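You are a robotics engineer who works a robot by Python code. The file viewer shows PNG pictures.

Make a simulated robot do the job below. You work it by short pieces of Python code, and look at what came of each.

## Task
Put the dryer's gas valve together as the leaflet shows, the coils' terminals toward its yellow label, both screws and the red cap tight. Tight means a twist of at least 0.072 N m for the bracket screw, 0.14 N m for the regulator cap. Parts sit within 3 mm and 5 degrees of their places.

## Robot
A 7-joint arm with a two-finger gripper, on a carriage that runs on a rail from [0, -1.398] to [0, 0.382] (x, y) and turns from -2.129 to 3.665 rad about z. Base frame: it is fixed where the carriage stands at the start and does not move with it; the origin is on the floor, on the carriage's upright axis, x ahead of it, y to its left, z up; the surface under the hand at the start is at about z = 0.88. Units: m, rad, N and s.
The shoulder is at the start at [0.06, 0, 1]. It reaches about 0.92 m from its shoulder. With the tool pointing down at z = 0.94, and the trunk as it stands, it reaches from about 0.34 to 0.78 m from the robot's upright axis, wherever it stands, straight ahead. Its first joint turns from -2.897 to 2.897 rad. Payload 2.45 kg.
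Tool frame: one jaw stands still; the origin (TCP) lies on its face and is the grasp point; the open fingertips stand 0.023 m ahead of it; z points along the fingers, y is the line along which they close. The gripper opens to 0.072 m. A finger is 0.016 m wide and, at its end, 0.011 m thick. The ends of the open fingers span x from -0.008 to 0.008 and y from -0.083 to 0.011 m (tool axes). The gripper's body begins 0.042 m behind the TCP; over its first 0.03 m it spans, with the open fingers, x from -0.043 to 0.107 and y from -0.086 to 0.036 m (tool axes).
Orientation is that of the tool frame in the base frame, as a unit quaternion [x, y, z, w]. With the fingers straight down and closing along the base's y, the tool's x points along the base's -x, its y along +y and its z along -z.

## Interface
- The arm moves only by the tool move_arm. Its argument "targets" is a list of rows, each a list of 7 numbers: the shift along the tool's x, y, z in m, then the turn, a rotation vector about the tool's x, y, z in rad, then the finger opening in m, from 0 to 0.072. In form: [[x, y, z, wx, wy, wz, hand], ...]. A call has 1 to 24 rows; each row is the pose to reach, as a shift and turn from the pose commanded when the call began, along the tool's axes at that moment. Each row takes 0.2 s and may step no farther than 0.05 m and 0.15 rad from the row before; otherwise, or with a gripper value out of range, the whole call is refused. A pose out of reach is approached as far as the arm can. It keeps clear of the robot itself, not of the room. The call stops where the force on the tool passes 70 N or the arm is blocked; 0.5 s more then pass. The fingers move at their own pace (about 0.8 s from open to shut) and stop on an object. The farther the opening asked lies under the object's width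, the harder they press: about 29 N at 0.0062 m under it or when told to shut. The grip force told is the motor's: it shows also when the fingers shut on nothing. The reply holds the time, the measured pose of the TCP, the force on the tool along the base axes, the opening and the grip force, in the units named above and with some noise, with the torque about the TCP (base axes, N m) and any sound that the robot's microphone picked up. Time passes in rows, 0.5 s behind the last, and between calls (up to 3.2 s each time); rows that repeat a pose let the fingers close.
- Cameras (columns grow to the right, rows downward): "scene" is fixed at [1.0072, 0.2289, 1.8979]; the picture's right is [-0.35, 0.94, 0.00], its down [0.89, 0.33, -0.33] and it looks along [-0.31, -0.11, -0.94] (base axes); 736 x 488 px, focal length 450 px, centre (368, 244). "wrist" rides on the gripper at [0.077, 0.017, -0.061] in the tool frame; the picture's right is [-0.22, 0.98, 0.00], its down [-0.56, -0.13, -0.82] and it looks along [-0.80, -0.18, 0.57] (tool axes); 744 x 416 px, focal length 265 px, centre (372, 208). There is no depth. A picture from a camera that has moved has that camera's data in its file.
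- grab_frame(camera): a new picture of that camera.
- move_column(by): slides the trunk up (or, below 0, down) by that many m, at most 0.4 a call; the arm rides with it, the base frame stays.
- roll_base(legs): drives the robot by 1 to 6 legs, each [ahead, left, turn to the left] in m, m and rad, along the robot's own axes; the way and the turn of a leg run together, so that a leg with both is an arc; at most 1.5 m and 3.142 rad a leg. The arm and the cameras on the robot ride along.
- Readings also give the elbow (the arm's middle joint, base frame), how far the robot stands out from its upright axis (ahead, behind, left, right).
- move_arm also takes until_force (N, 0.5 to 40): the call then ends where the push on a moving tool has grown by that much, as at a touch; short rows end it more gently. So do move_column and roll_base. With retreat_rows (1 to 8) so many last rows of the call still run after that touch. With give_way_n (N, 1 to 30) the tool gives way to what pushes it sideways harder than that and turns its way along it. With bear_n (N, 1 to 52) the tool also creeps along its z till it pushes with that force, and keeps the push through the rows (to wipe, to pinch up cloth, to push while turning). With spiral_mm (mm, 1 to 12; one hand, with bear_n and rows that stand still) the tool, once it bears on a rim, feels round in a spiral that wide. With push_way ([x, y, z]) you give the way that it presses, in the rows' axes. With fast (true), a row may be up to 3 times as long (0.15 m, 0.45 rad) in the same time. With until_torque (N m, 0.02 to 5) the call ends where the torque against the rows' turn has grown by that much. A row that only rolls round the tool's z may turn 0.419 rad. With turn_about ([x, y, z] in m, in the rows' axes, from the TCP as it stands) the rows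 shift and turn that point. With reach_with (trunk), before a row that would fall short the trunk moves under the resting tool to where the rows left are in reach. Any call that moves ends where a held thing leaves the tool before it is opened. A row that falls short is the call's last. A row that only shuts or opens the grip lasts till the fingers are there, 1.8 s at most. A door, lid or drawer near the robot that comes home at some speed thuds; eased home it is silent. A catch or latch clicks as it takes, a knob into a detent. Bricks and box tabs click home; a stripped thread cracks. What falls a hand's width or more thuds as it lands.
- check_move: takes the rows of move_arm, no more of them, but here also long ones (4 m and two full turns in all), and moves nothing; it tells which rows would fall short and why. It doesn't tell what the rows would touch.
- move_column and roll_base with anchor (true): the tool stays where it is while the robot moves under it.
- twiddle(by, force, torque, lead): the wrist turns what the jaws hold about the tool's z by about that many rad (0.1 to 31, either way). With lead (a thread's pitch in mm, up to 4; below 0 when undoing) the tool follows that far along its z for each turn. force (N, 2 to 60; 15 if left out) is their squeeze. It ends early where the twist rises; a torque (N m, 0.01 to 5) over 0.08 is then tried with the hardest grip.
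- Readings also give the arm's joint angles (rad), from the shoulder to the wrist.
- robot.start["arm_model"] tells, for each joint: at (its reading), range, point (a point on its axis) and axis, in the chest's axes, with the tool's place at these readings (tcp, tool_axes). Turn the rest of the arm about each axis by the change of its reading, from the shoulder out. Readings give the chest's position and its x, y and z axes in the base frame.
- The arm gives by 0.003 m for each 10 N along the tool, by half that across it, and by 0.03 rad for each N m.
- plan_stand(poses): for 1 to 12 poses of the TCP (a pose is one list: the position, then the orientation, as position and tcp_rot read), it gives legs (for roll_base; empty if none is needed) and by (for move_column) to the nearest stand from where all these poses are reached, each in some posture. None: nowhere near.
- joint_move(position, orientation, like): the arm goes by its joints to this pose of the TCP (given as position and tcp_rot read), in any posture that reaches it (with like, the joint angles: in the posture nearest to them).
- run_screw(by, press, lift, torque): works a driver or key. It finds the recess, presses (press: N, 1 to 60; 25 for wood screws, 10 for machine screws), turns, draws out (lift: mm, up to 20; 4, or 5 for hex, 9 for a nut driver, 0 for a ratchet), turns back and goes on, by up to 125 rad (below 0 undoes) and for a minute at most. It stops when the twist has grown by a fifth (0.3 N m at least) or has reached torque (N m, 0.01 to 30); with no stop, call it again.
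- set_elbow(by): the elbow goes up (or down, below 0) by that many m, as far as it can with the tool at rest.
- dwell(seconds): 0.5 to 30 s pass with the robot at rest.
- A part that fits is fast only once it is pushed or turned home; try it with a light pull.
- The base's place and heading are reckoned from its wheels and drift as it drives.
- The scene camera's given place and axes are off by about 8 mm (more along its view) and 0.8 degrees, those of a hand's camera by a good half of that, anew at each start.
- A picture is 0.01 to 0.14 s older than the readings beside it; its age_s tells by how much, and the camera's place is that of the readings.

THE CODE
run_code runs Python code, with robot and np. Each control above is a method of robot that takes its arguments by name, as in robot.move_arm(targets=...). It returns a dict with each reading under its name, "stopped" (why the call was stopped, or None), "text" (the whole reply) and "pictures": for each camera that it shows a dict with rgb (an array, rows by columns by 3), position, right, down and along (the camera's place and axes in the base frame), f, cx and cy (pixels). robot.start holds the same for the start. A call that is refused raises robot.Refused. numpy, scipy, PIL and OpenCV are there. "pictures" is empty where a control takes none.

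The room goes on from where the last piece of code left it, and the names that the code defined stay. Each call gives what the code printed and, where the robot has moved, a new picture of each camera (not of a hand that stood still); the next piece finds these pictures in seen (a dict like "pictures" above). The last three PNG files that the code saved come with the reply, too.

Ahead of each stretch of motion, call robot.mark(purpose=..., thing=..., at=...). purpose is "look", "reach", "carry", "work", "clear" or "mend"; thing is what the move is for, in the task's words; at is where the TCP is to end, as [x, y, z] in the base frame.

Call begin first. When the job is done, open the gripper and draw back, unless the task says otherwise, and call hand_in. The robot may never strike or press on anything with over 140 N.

Request:
begin()

```text
The code runs in /workdir/runs/start0.
t: 0.0
position: [0.4493, -0.0485, 1.2274]
tcp_rot: [0.0, 1.0, 0.001, 0.0]
force: [-0.2, 0.2, 0.2]
moment: [-0.01, -0.01, 0.04]
grip_width: 0.0719
grip_force: 0.0
joint angles: [0.579, 0.079, 0.496, 1.6, -0.588, 1.775, -0.632]
elbow: [0.1251, -0.0197, 1.4039]
trunk travel left (down, up): [-0.483, 0.107]
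robot x, y, heading: [0.0028, -0.0032, -0.005]
stands out: [0.513, 0.228, 0.592, 1.608]
chest position: [-0.0002, -0.0008, 0.9989]
chest axes: [[1.0, 0.0, 0.0], [0.0, 1.0, 0.0], [0.0, 0.0, 1.0]]
at 0 s; pictures: scene, wrist
```

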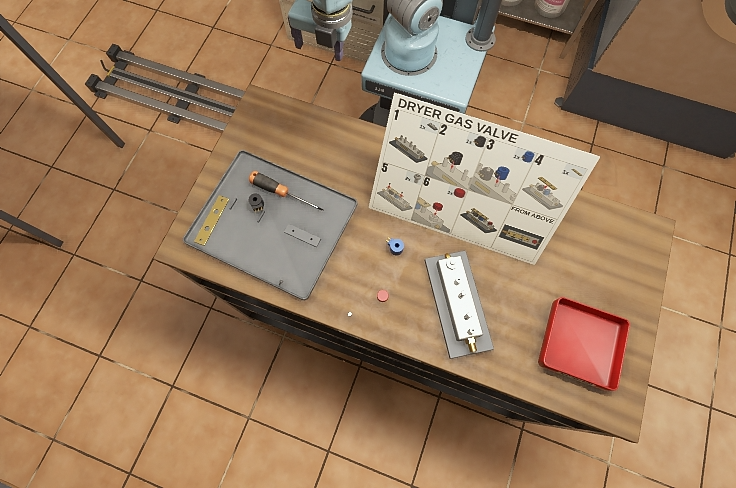

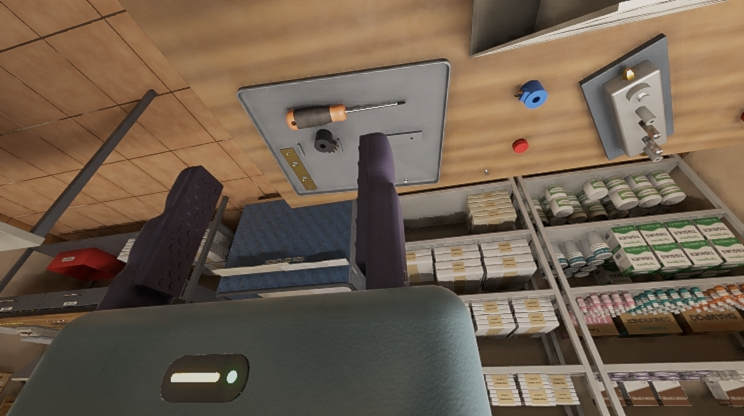

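```python
import cv2, json
from PIL import Image
s=robot.start
print({k:v for k,v in s.items() if k not in('pictures',)})
P=s['pictures']
for k,v in P.items(): print(k,{a:b for a,b in v.items() if a!='rgb'})
def crop(img,x0,y0,x1,y1,sc,name):
    c=img[y0:y1,x0:x1]
    c=cv2.resize(c,None,fx=sc,fy=sc,interpolation=cv2.INTER_CUBIC)
    Image.fromarray(np.clip(c,0,255).astype(np.uint8)).save(name)
crop(P['scene']['rgb'],360,85,610,270,5,'a.png')
crop(P['scene']['rgb'],175,140,420,330,5,'b.png')
crop(P['scene']['rgb'],370,225,520,370,7,'c.png')
```

```text
{'stopped': None, 'text': 't: 0.0\nposition: [0.4493, -0.0485, 1.2274]\ntcp_rot: [0.0, 1.0, 0.001, 0.0]\nforce: [-0.2, 0.2, 0.2]\nmoment: [-0.01, -0.01, 0.04]\ngrip_width: 0.0719\ngrip_force: 0.0\njoint angles: [0.579, 0.079, 0.496, 1.6, -0.588, 1.775, -0.632]\nelbow: [0.1251, -0.0197, 1.4039]\ntrunk travel left (down, up): [-0.483, 0.107]\nrobot x, y, heading: [0.0028, -0.0032, -0.005]\nstands out: [0.513, 0.228, 0.592, 1.608]\nchest position: [-0.0002, -0.0008, 0.9989]\nchest axes: [[1.0, 0.0, 0.0], [0.0, 1.0, 0.0], [0.0, 0.0, 1.0]]', 't': 0.0, 'position': [0.4493, -0.0485, 1.2274], 'tcp_rot': [0.0, 1.0, 0.001, 0.0], 'force': [-0.2, 0.2, 0.2], 'moment': [-0.01, -0.01, 0.04], 'grip_width': 0.0719, 'grip_force': 0.0, 'joint angles': [0.579, 0.079, 0.496, 1.6, -0.588, 1.775, -0.632], 'elbow': [0.1251, -0.0197, 1.4039], 'trunk travel left (down, up)': [-0.483, 0.107], 'robot x, y, heading': [0.0028, -0.0032, -0.005], 'stands out': [0.513, 0.228, 0.592, 1.608], 'chest position': [-0.0002, -0.0008, 0.9989], 'chest axes': [[1.0, 0.0, 0.0], [0.0, 1.0, 0.0], [0.0, 0.0, 1.0]], 'arm_model': {'at': [0.58032, 0.07837, 0.49637, 1.59977, -0.588, 1.77517, -0.63198], 'range': [[-2.86234, 2.86234], [-1.46608, 2.05949], [-2.56563, 2.56563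], [0.03491, 2.56563], [-2.86234, 2.86234], [-2.86234, 2.86234], [-3.00197, 3.00197]], 'point': [[0.06, 0.0, -0.1684], [0.06, 0.0, 0.0], [0.068, -0.0052, 0.1214], [0.1246, -0.0206, 0.402], [0.2311, -0.0307, 0.4299], [0.4497, -0.0486, 0.4084], [0.4498, -0.0485, 0.3384]], 'axis': [[0.0, 0.0, -1.0], [0.5483, 0.8363, 0.0], [0.0655, -0.0429, 0.9969], [0.085, 0.9957, 0.0373], [0.9919, -0.0811, -0.0977], [0.5121, 0.6986, -0.4998], [0.0003, 0.0003, -1.0]], 'slides': [False, False, False, False, False, False, False], 'tcp': [0.4498, -0.0485, 0.2268], 'tool_axes': [[-1.0, 0.0005, -0.0003], [0.0005, 1.0, 0.0003], [0.0003, 0.0003, -1.0]]}}
scene {'position': array([1.0072, 0.2289, 1.8979]), 'right': array([-0.3483,  0.9374,  0.    ]), 'down': array([ 0.885 ,  0.3288, -0.3298]), 'along': array([-0.3091, -0.1149, -0.9441]), 'f': 450.5, 'cx': 368.0, 'cy': 244.0, 'age_s': 0.026}
wrist {'position': array([ 0.3732, -0.0301,  1.2883]), 'right': array([ 2.195e-01,  9.756e-01, -4.000e-04]), 'down': array([ 0.5613, -0.126 ,  0.8179]), 'along': array([ 0.798 , -0.1798, -0.5753]), 'f': 264.9, 'cx': 372.0, 'cy': 208.0, 'age_s': 0.027}
at 0 s; pictures: a.png, b.png, c.png
```

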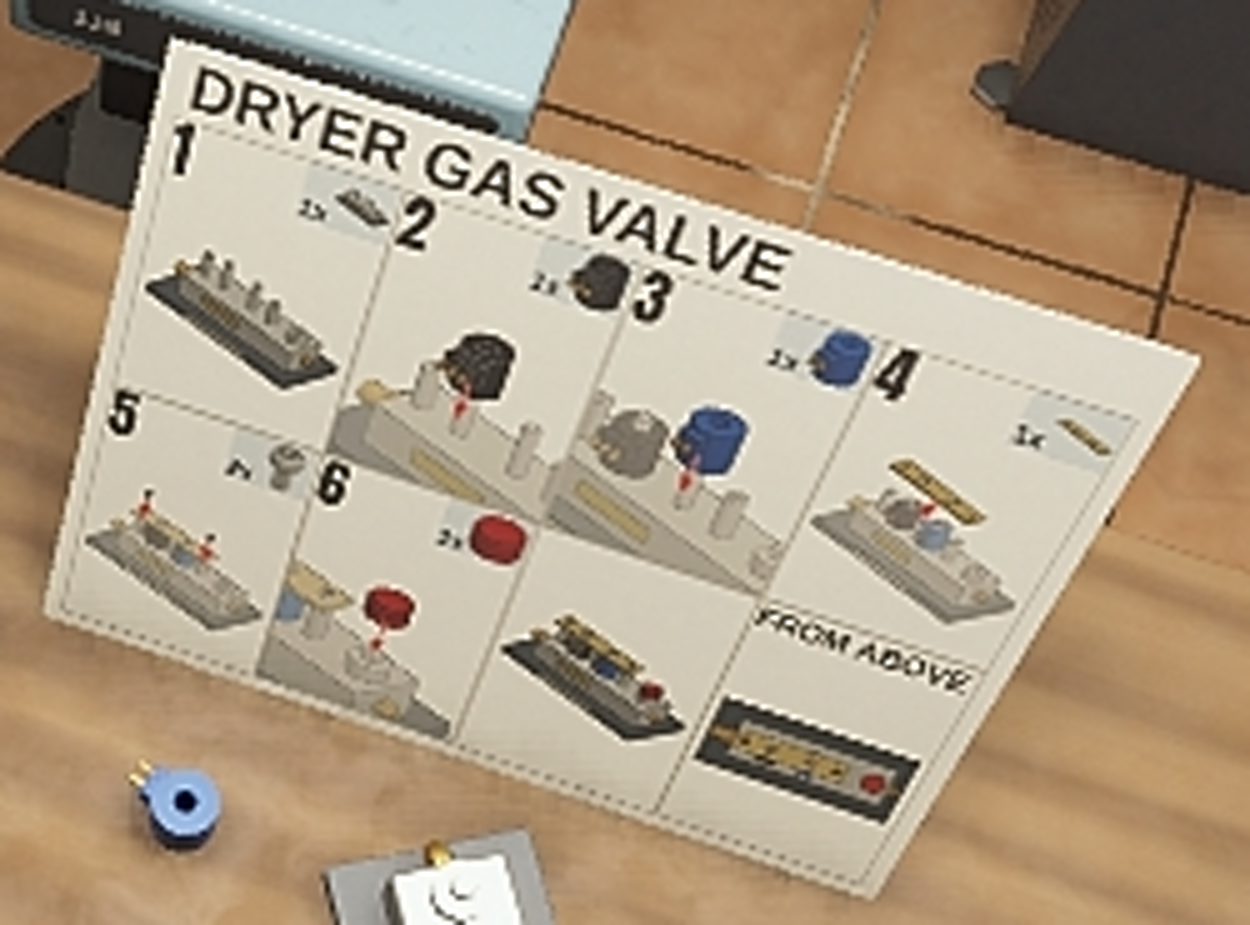

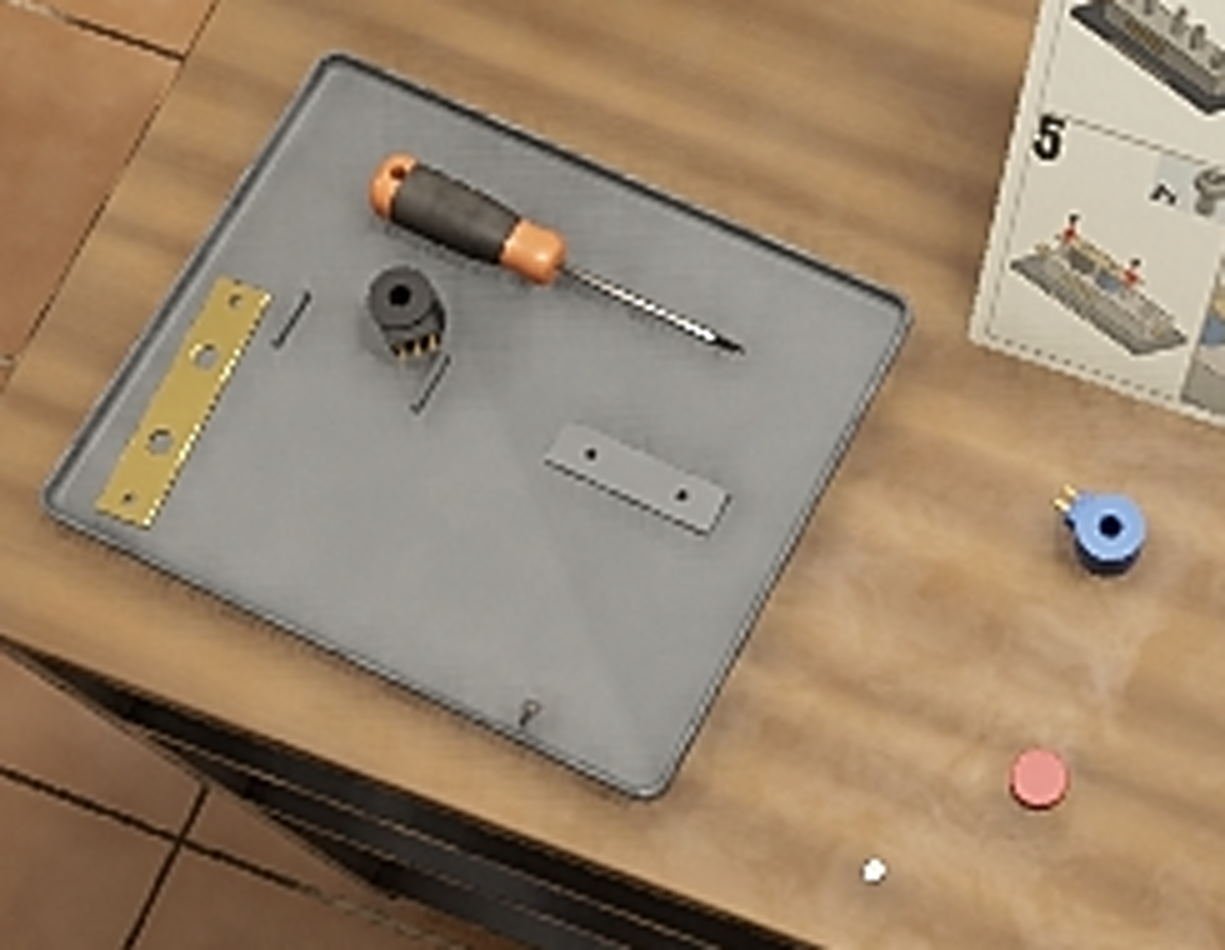

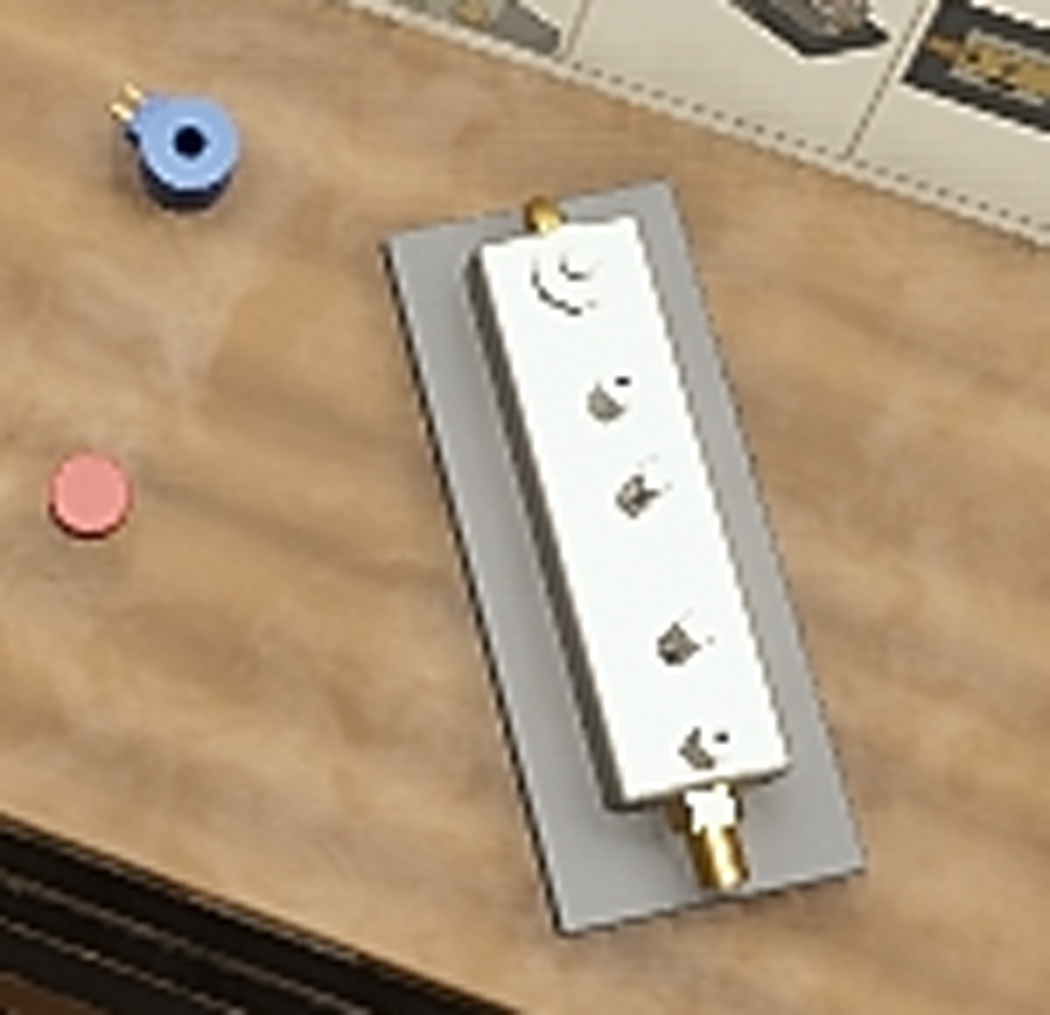

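```python
def avg(cam,n=8):
    L=[]
    for i in range(n):
        r=robot.grab_frame(camera=cam); p=r['pictures'][cam]; L.append(p['rgb'].astype(np.float32))
    p=dict(p); p['rgb']=np.mean(L,0); 
    return p,r
S0,r=avg('scene',12); W0,r=avg('wrist',12)
print(r['text'], r.keys())
print({a:b for a,b in W0.items() if a!='rgb'})
crop(W0['rgb'],470,20,700,190,6,'a.png')
crop(W0['rgb'],230,50,460,210,6,'b.png')
# rectify leaflet
src=np.float32([[394.2,92.5],[600,156],[534.5,264.8],[369,207.5]])
dst=np.float32([[0,0],[1500,0],[1500,1050],[0,1050]])
H=cv2.getPerspectiveTransform(src,dst)
Image.fromarray(np.clip(cv2.warpPerspective(S0['rgb'],H,(1500,1050),flags=cv2.INTER_LANCZOS4),0,255).astype(np.uint8)).save('c.png')
```

```text
taken dict_keys(['stopped', 'text', 'taken', 'pictures'])
{'position': array([ 0.3732, -0.0301,  1.2883]), 'right': array([ 2.195e-01,  9.756e-01, -4.000e-04]), 'down': array([ 0.5613, -0.126 ,  0.8179]), 'along': array([ 0.798 , -0.1798, -0.5753]), 'f': 264.9, 'cx': 372.0, 'cy': 208.0, 'age_s': 0.027}
at 0 s; pictures: a.png, b.png, c.png
```

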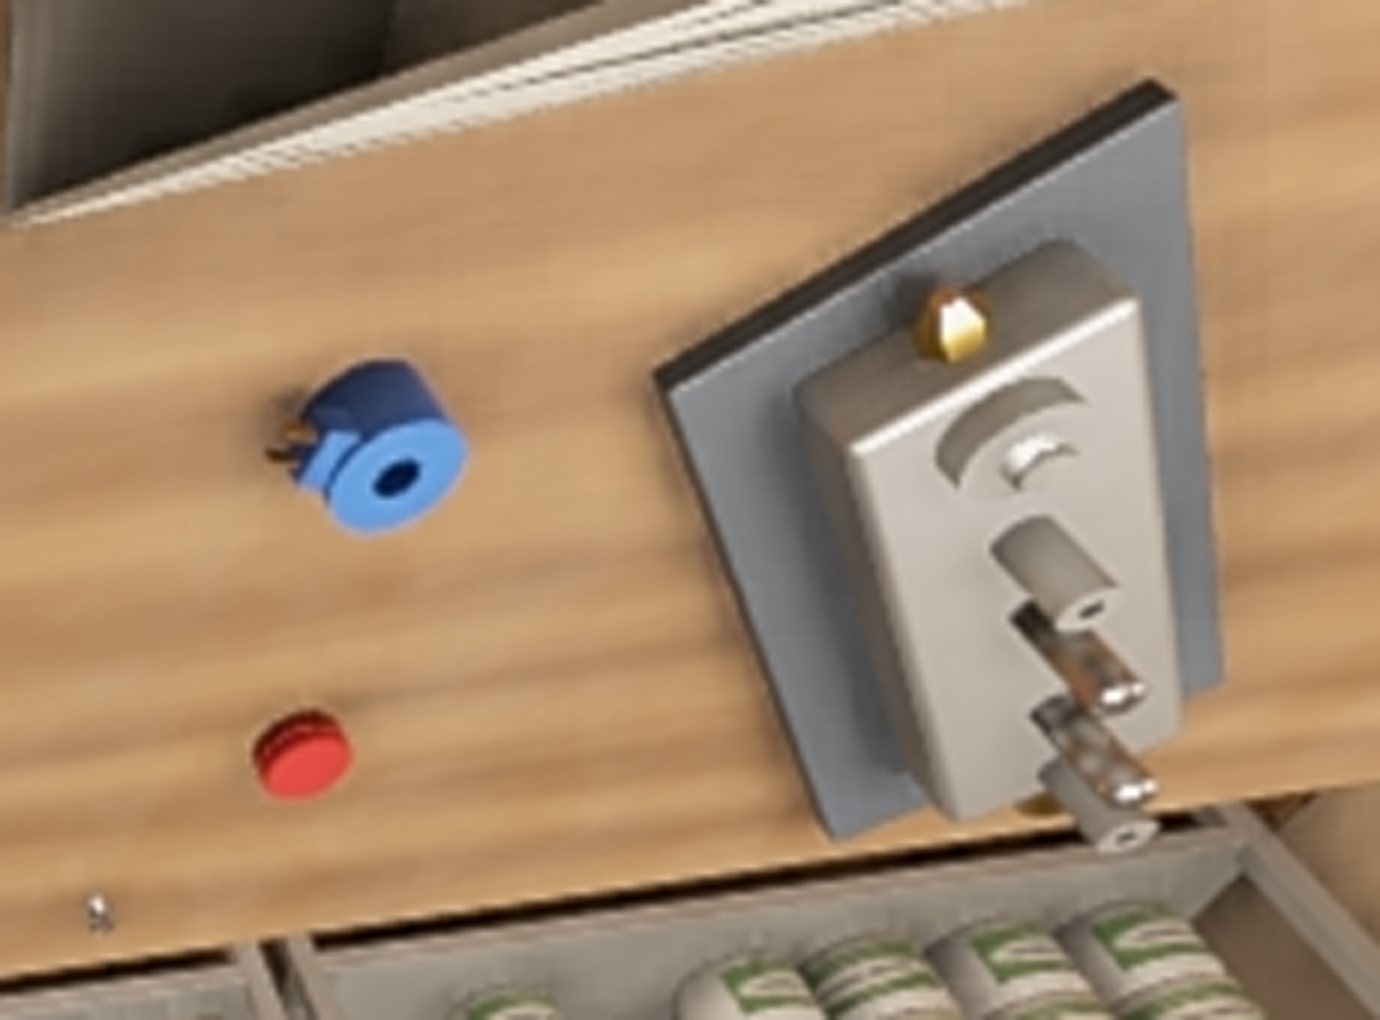

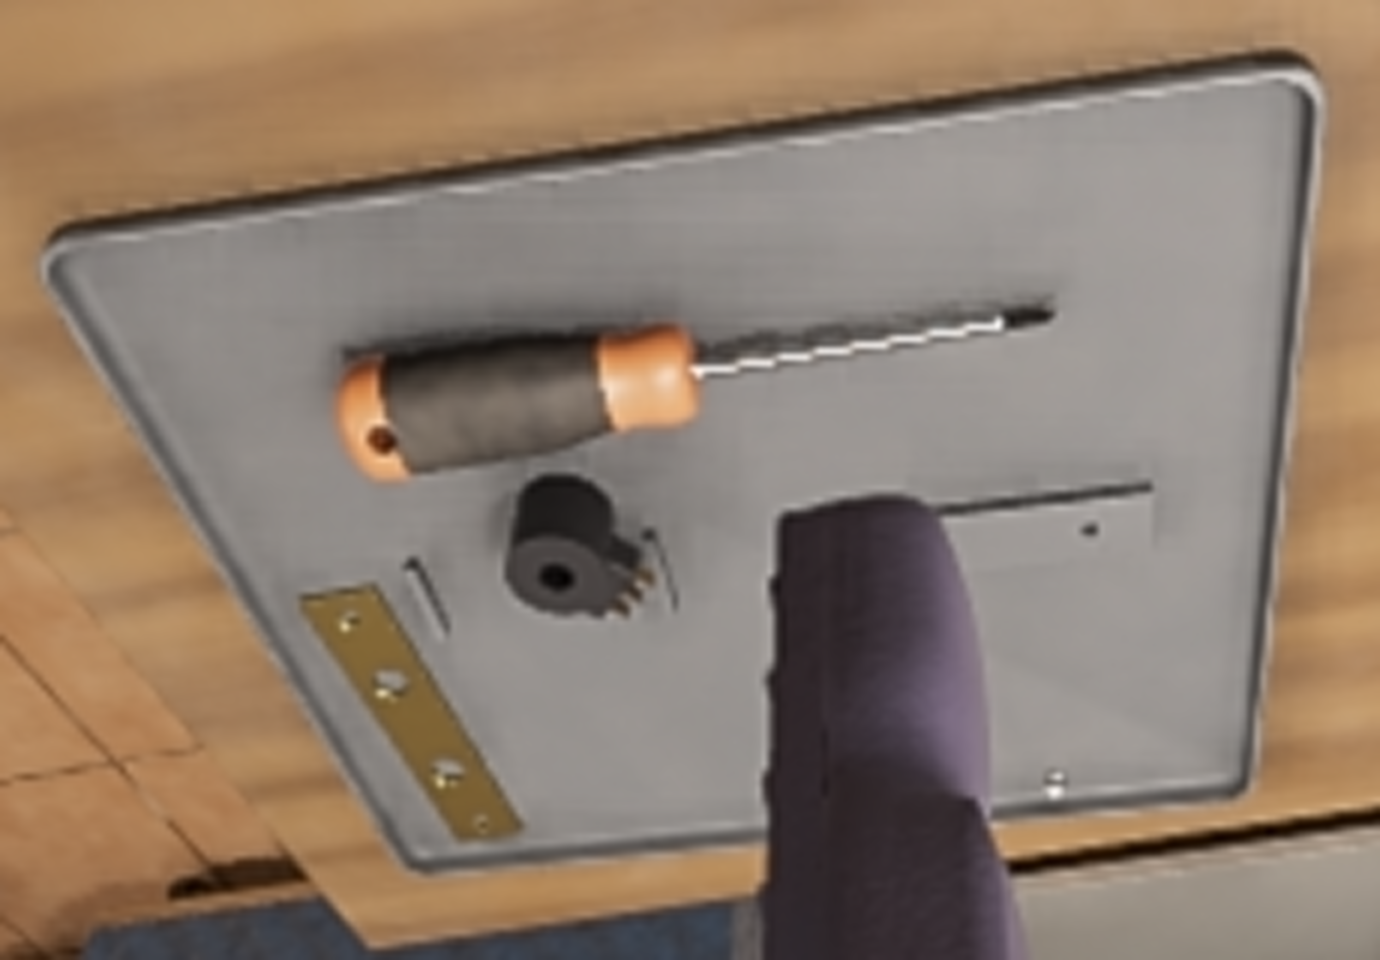

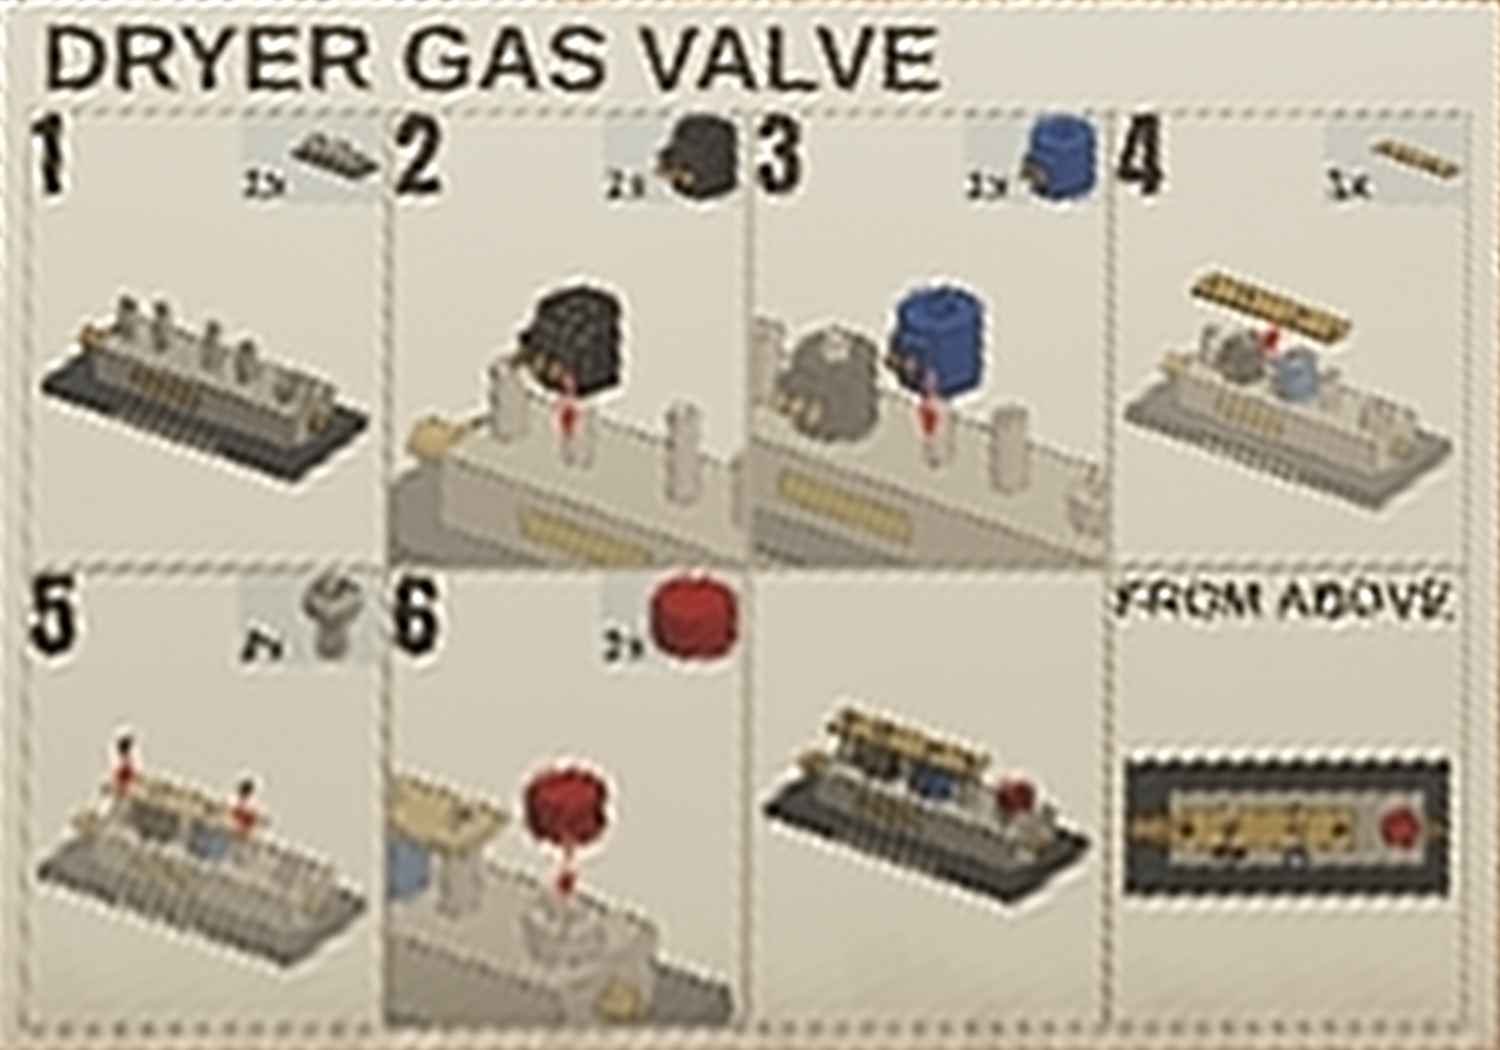

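```python
np.set_printoptions(precision=4,suppress=True,linewidth=150)
from scipy.spatial.transform import Rotation as Rot
def ray(p,u,v):
    d=np.array(p['along'])+np.array(p['right'])*(u-p['cx'])/p['f']+np.array(p['down'])*(v-p['cy'])/p['f']
    return np.array(p['position'],float),d/np.linalg.norm(d)
def onz(p,u,v,z):
    o,d=ray(p,u,v); return o+d*(z-o[2])/d[2]
def proj(p,X):
    d=np.asarray(X)-p['position']; z=d@p['along']
    return np.stack([p['cx']+p['f']*(d@p['right'])/z,p['cy']+p['f']*(d@p['down'])/z],-1)
def tri(obs):
    A=np.zeros((3,3));b=np.zeros(3);R=[]
    for p,u,v in obs:
        o,d=ray(p,u,v);M=np.eye(3)-np.outer(d,d);A+=M;b+=M@o;R.append((o,M))
    X=np.linalg.solve(A,b)
    return X,np.array([np.linalg.norm(M@(X-o)) for o,M in R])
sb=lambda x,y:(175+x/5,140+y/5); sc_=lambda x,y:(370+x/7,225+y/7); sa=lambda x,y:(360+x/5,85+y/5)
wa=lambda x,y:(470+x/6,20+y/6); wb=lambda x,y:(230+x/6,50+y/6)
pairs={'blue top':(sc_(189,142),wa(397,478)),'cap top':(sc_(90,494),wa(308,765)),'screwT':(sb(874,871),wa(98,912)),
'plate c1':(sc_(385,243),wa(672,392)),'plate c2':(sc_(667,179),wa(1180,100)),'plate c3':(sc_(865,868),wa(1223,680)),'plate c4':(sc_(562,932),wa(838,840)),
'post near':(sc_(623,381),wa(1090,609)),'post far':(sc_(722,737),wa(1127,836)),
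'body c1':(sc_(482,247),wa(855,452)),'body c2':(sc_(634,217),wa(1138,300)),'body c4':(sc_(622,803),wa(958,818)),
'black top':(sb(399,295),wb(556,577)),'br h1':(sb(236,301),wb(350,620)),'br h2':(sb(204,355),wb(391,683)),'br h3':(sb(160,441),wb(449,771)),'br h4':(sb(128,498),wb(482,824)),
'sd tip':(sb(745,351),wb(1055,314)),'sd hole':(sb(398,172),wb(381,439)),'grey h':(sb(682,495),wb(1090,529)),'screwTray':(sb(529,712),wb(1055,783)),'leaf bl':(sa(45,612),wa(5,222))}
for k,(a,b) in pairs.items():
    X,e=tri([(S0,*a),(W0,*b)]); print(k,X,e)
for k,a in dict(bl=(369,207.5),br=(534.5,264.8)).items(): print(k,onz(S0,*a,0.88))
for z in (1.05,1.1,1.15): print(z,onz(S0,394.2,92.5,z),onz(S0,600,156,z))
for a in [(157,260),(250,85),(675,220),(638,441)]: print('table',onz(S0,*a,0.88))
crop(S0['rgb'],265,265,405,330,10,'a.png')
crop(W0['rgb'],395,130,535,195,10,'b.png')
```

```text
blue top [0.6648 0.1704 0.9103] [0.0028 0.0028]
cap top [0.7838 0.1792 0.8929] [0.0025 0.0025]
screwT [0.8486 0.1233 0.8876] [0.0027 0.0027]
plate c1 [0.6688 0.2432 0.8911] [0.002 0.002]
plate c2 [0.6153 0.3251 0.893 ] [0.002 0.002]
plate c3 [0.811  0.4477 0.8913] [0.0014 0.0014]
plate c4 [0.8624 0.3647 0.8916] [0.0011 0.0011]
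post near [0.7074 0.3247 0.9549] [0.0021 0.0021]
post far [0.8013 0.3838 0.9544] [0.0017 0.0017]
body c1 [0.671  0.2718 0.9245] [0.0028 0.0028]
body c2 [0.6433 0.3159 0.9236] [0.0018 0.0018]
body c4 [0.8234 0.367  0.9212] [0.0007 0.0007]
black top [ 0.6738 -0.1864  0.9192] [0.0033 0.0033]
br h1 [ 0.6959 -0.27    0.8953] [0.0035 0.0035]
br h2 [ 0.727  -0.2714  0.8944] [0.0028 0.0028]
br h3 [ 0.7744 -0.2712  0.894 ] [0.003 0.003]
br h4 [ 0.8058 -0.2718  0.8941] [0.0028 0.0028]
sd tip [ 0.6351 -0.028   0.894 ] [0.0045 0.0045]
sd hole [ 0.6149 -0.214   0.9214] [0.0035 0.0035]
grey h [ 0.7136 -0.0271  0.8926] [0.0034 0.0034]
screwTray [ 0.8352 -0.0525  0.8899] [0.0031 0.0031]
leaf bl [0.5877 0.0719 0.8867] [0.0035 0.0035]
bl [0.5838 0.0742 0.88  ]
br [0.586  0.4907 0.88  ]
1.05 [0.3692 0.0549 1.05  ] [0.3697 0.5216 1.05  ]
1.1 [0.4068 0.0652 1.1   ] [0.4073 0.5043 1.1   ]
1.15 [0.4444 0.0754 1.15  ] [0.4449 0.487  1.15  ]
table [ 0.8852 -0.3486  0.88  ]
table [ 0.3551 -0.3571  0.88  ]
table [0.3551 0.7852 0.88  ]
table [0.8848 0.7814 0.88  ]
at 0 s; pictures: a.png, b.png
```

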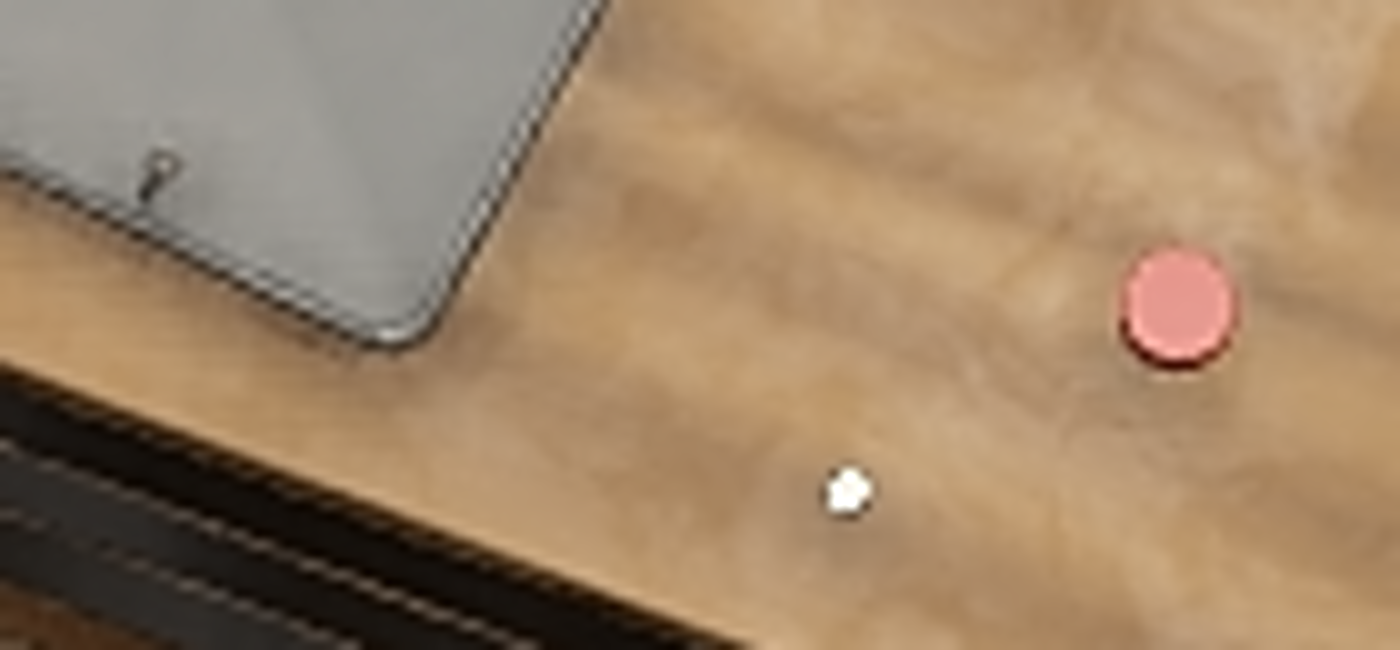

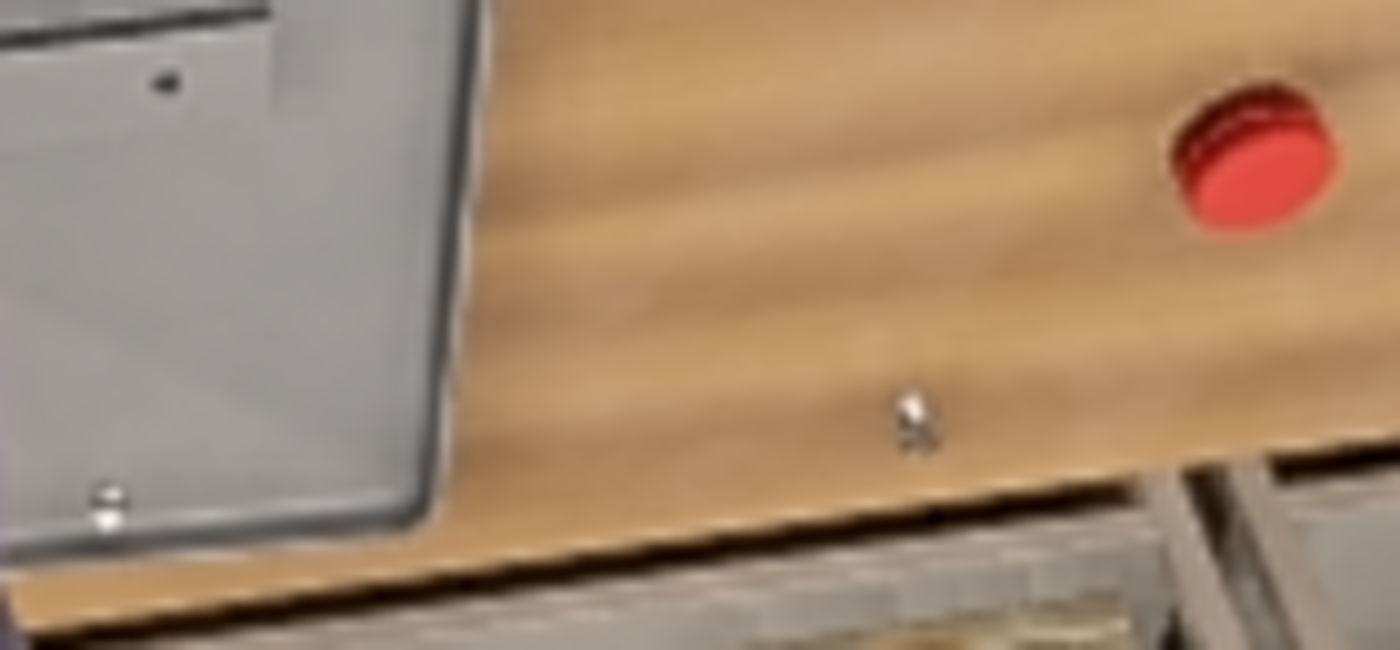

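```python
from scipy.spatial.transform import Slerp
from scipy.optimize import least_squares
AM=s['arm_model']; D=np.deg2rad
R0=np.diag([-1.,1,-1])
def ori(yaw,tilt=0,roll=0):
    return (Rot.from_euler('z',D(yaw))*Rot.from_euler('y',-D(tilt))*Rot.from_euler('x',D(roll))).as_matrix()@R0
def fk(q):
    pts=np.array(AM['point']+[AM['tcp']]);ax=np.array(AM['axis']);ax/=np.linalg.norm(ax,axis=1)[:,None];T=np.array(AM['tool_axes']).T
    for i in range(7):
        R=Rot.from_rotvec(ax[i]*(q[i]-AM['at'][i])).as_matrix()
        pts[i+1:]=(pts[i+1:]-pts[i])@R.T+pts[i]; ax[i+1:]=ax[i+1:]@R.T; T=R@T
    return pts,T
pts,T=fk(AM['at'])
L1=np.linalg.norm(pts[3]-pts[1]);L2=np.linalg.norm(pts[5]-pts[3]);L3=np.linalg.norm(pts[7]-pts[5]);print(L1,L2,L3)
for q4 in (0.035,0.1,0.2,0.3,0.5,0.8):
    q=list(AM['at']);q[3]=q4;p_,_=fk(q);print(q4,np.linalg.norm(p_[5]-p_[1]))
def camR(p):
    M=np.stack([p['right'],p['down'],p['along']],1);U,_,V=np.linalg.svd(M);return U@V
Ts=Rot.from_matrix(np.array(AM['tool_axes']).T).as_matrix()
MR=Ts.T@camR(W0); MP=np.array([0.077,0.017,-0.061]); print(MR.T)
last=s
def pose(r=None):
    r=r or last
    return np.array(r['position']),Rot.from_quat(r['tcp_rot']).as_matrix()
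def row(p0,R0_,p,R,h): return [*(R0_.T@(np.array(p)-p0)),*Rot.from_matrix(R0_.T@R).as_rotvec(),h]
p0,Rc=pose()
print(robot.check_move(targets=[[float(x) for x in row(p0,Rc,[0.695,-0.18,0.99],ori(-105,15),0.04)]])['text'])
Q=lambda R:[float(x) for x in Rot.from_matrix(R).as_quat()]
for p,R in [([0.80,0.385,0.98],ori(0,0)),([0.78,0.38,0.97],ori(-18,15)),([0.707,0.325,1.13],ori(0,0))]:
    print(robot.plan_stand(poses=[p+Q(R)])['text'])
crop(S0['rgb'],270,0,510,130,5,'a.png')
crop(W0['rgb'],90,110,450,320,4,'b.png')
crop(W0['rgb'],450,0,744,80,5,'c.png')
```

```text
0.4076782064324754 0.32636631259981475 0.18160005506607094
0.035 0.7312230725673343
0.1 0.7329180732607462
0.2 0.7340325313466592
0.3 0.7333348185011216
0.5 0.7265148078468677
0.8 0.7028910312466778
[[-0.219   0.9757  0.0007]
 [-0.5616 -0.1255 -0.8178]
 [-0.7979 -0.1796  0.5755]]
every row is in reach
legs: None
by: None
legs: [[0.0, 0.3, 0.0]]
by: 0.1
legs: [[0.0, 0.225, 0.0]]
by: 0.1
at 0 s; pictures: scene, wrist, a.png, b.png, c.png
```

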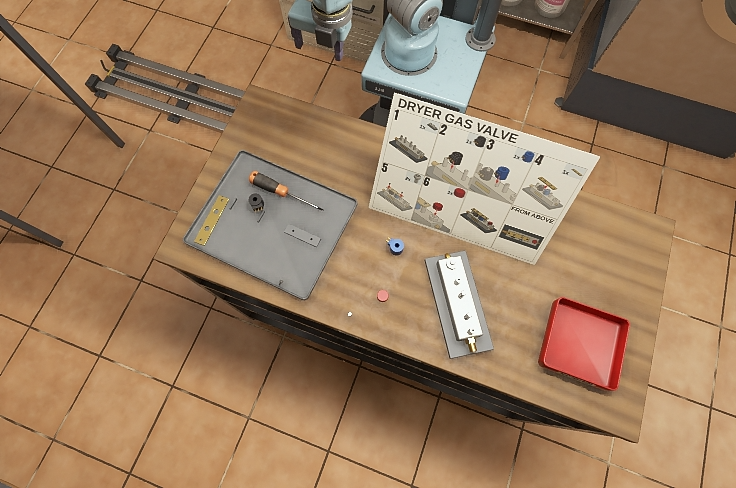

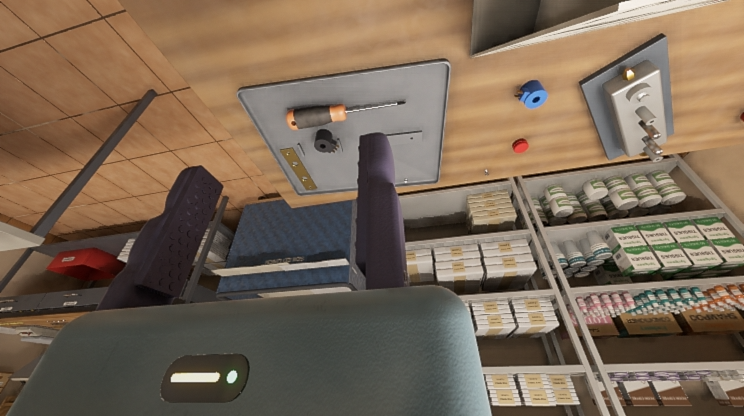

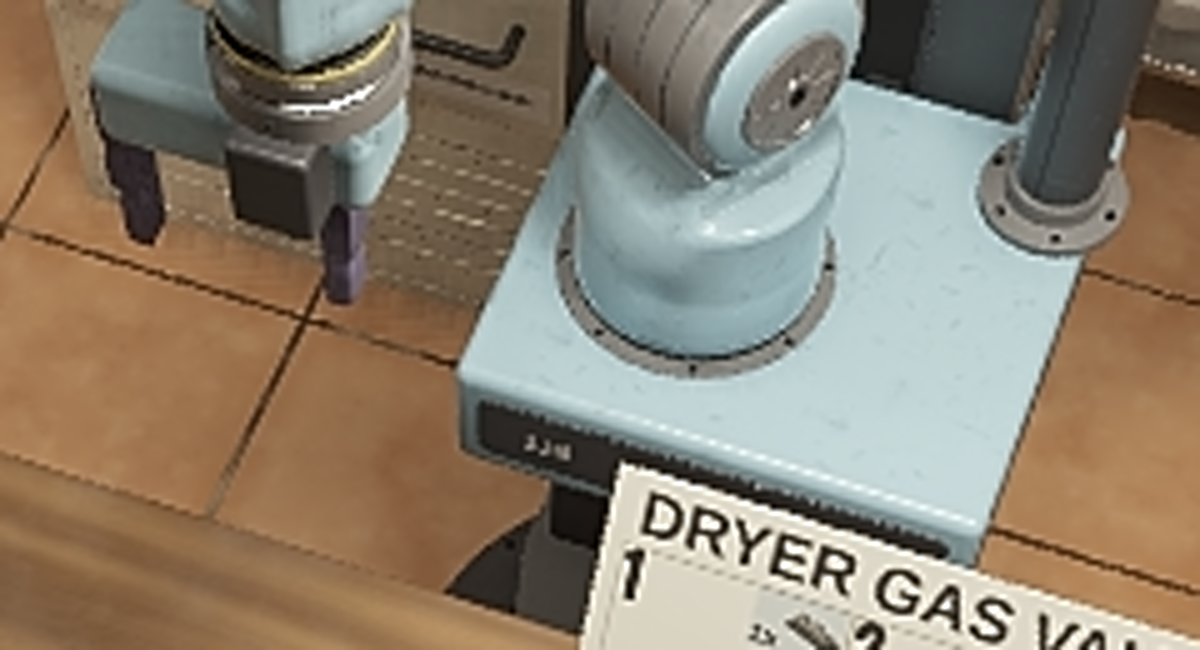

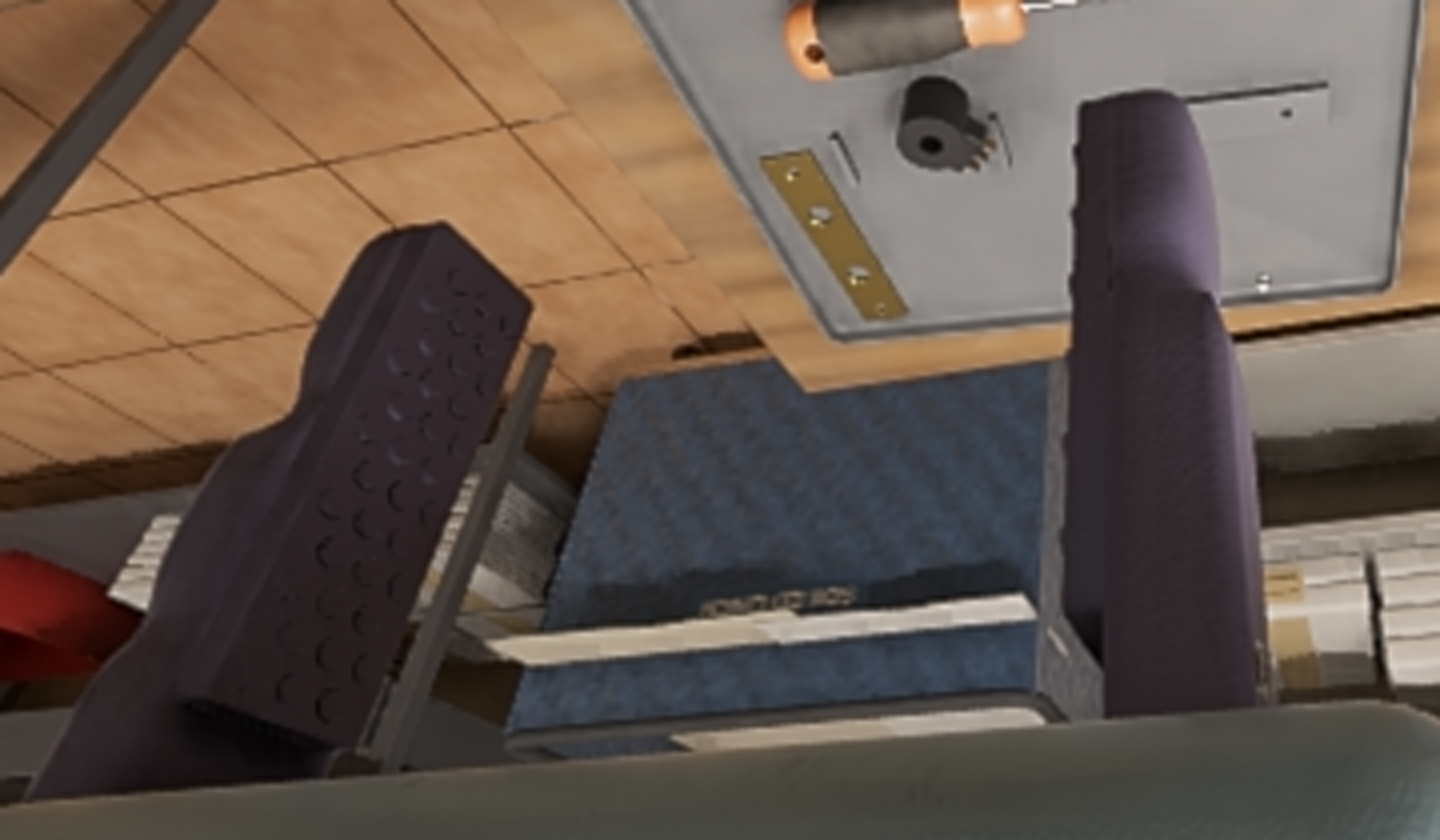

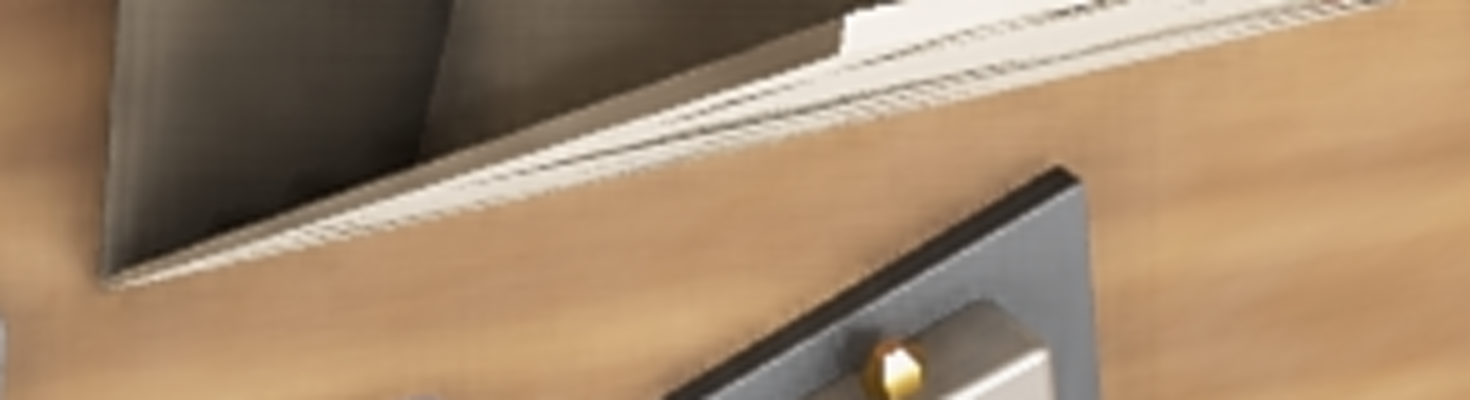

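```python
print('leaf top',tri([(S0,394.2,92.5),(W0,618.4,10.4)]))
hand=0.072; LOG=[]
def show(r):
    global last
    last=r; LOG.append({k:v for k,v in r.items() if k!='pictures'})
    skip=('stands out','chest axes','chest position','trunk travel')
    print(' | '.join(l for l in r['text'].split('\n') if not l.startswith(skip)))
def path_rows(wps,start=None,vmax=0.04,wmax=0.135,ease=True,h0=None):
    # wps: list of (p,R,hand); smooth timing over the whole path
    p0,Rs=start if start is not None else pose()
    K=[(np.array(p0),Rs,hand if h0 is None else h0)]+[(np.array(p,float),R,h) for p,R,h in wps]
    c=[max(np.linalg.norm(b[0]-a[0])/vmax,Rot.from_matrix(a[1].T@b[1]).magnitude()/wmax,1e-6) for a,b in zip(K[:-1],K[1:])]
    C=np.concatenate([[0],np.cumsum(c)]);tot=C[-1]
    n=max(1,int(np.ceil(tot)))
    if ease and tot>1.5:
        n=int(np.ceil(tot+1.0)); w=np.ones(n); w[0]=0.55; w[-1]=0.45
    else: w=np.ones(n)
    ss=np.cumsum(w)/w.sum()*tot; out=[]
    for t in ss:
        i=min(np.searchsorted(C,t-1e-9)-1,len(c)-1); i=max(i,0); f=np.clip((t-C[i])/c[i],0,1); a,b=K[i],K[i+1]
        R=a[1]@Rot.from_rotvec(Rot.from_matrix(a[1].T@b[1]).as_rotvec()*f).as_matrix()
        out.append((a[0]+(b[0]-a[0])*f,R,b[2]))
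    return out
def run_poses(out,start=None,**kw):
    global hand,CMD
    p0,Rs=start if start is not None else pose()
    nch=int(np.ceil(len(out)/24)); per=int(np.ceil(len(out)/nch))
    for i in range(0,len(out),per):
        ch=out[i:i+per]
        r=robot.move_arm(targets=[[float(x) for x in row(p0,Rs,*o)] for o in ch],**kw); show(r)
        hand=ch[-1][2]; p0,Rs=ch[-1][0],ch[-1][1]; CMD=(p0,Rs)
        if r['stopped']: print('STOPPED',r['stopped']); CMD=pose(); break
    return r
def go(wps,start=None,vmax=0.04,wmax=0.135,extra=[],**kw):
    out=path_rows(wps,start,vmax,wmax)
    out+= [(out[-1][0],out[-1][1],h) for h in extra]
    return run_poses(out,start,**kw)
def mark(purpose,thing,at): robot.mark(purpose=purpose,thing=thing,at=[float(x) for x in at])
R=ori(-105,15)
def tcp_for(X,R,off): return np.array(X)-R@np.array(off)
pg=tcp_for([0.674,-0.186,0.905],R,[0,-0.019,0.013])
pre=pg+np.array([0,0,0.05])
mark('reach','black coil',pg)
r=go([(pre,R,0.042)],start=(np.array([0.4498,-0.0485,1.2270]),Ts))
print(pre,Q(R))
W1,_=avg('wrist',6);S1,_=avg('scene',4)
print({a:b for a,b in W1.items() if a!='rgb'})
```

```text
leaf top (array([0.4426, 0.0722, 1.1447]), array([0.0029, 0.0029]))
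t: 3.6 | position: [0.6938, -0.1879, 0.9663] | tcp_rot: [0.787, 0.603, -0.103, 0.08] | force: [0.2, -0.3, -0.3] | moment: [-0.01, -0.01, -0.02] | grip_width: 0.0419 | grip_force: 0.1 | joint angles: [0.239, 0.909, 0.051, 1.021, -0.744, 1.473, 1.307] | elbow: [0.3948, -0.0781, 1.2203] | joints allow a turn about the tool's z of: [3.142, -4.363] | robot x, y, heading: [0.0028, -0.0032, -0.005]
[ 0.6932 -0.1877  0.9676] [0.786566092485493, 0.6035533905932737, -0.10355339059327374, 0.07945931129894554]
{'position': array([ 0.7332, -0.103 ,  1.006 ]), 'right': array([ 0.8875, -0.4569,  0.0603]), 'down': array([-0.2085, -0.2814,  0.9367]), 'along': array([-0.4109, -0.8439, -0.3449]), 'f': 264.9, 'cx': 372.0, 'cy': 208.0, 'age_s': 0.026}
at 4 s; pictures: scene, wrist
```

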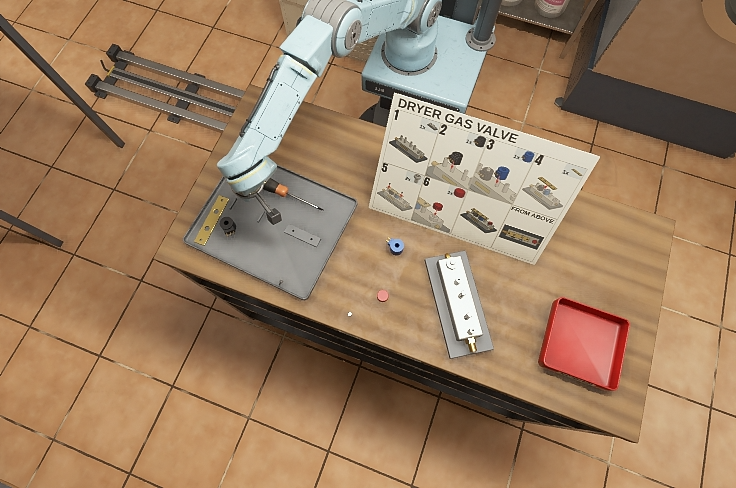

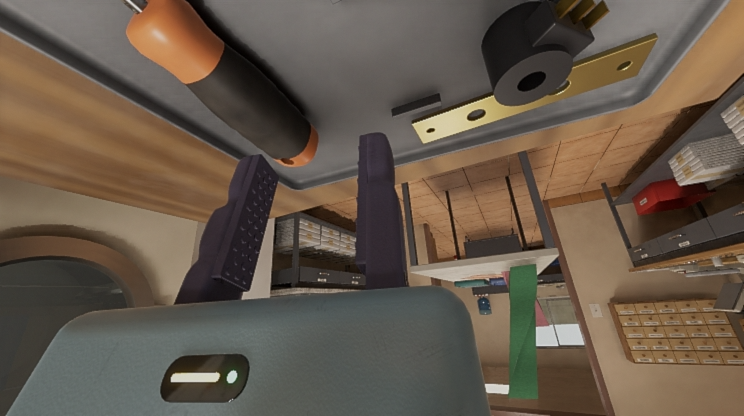

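```python
crop(W1['rgb'],380,0,680,160,5,'a.png')
crop(S1['rgb'],175,140,420,330,5,'b.png')
print(np.abs(seen['scene']['rgb'].astype(float)-S1['rgb']).mean())
crop(S1['rgb'],200,0,450,230,4,'c.png')
```

```text
0.6778719614961987
at 4 s; pictures: a.png, b.png, c.png
```

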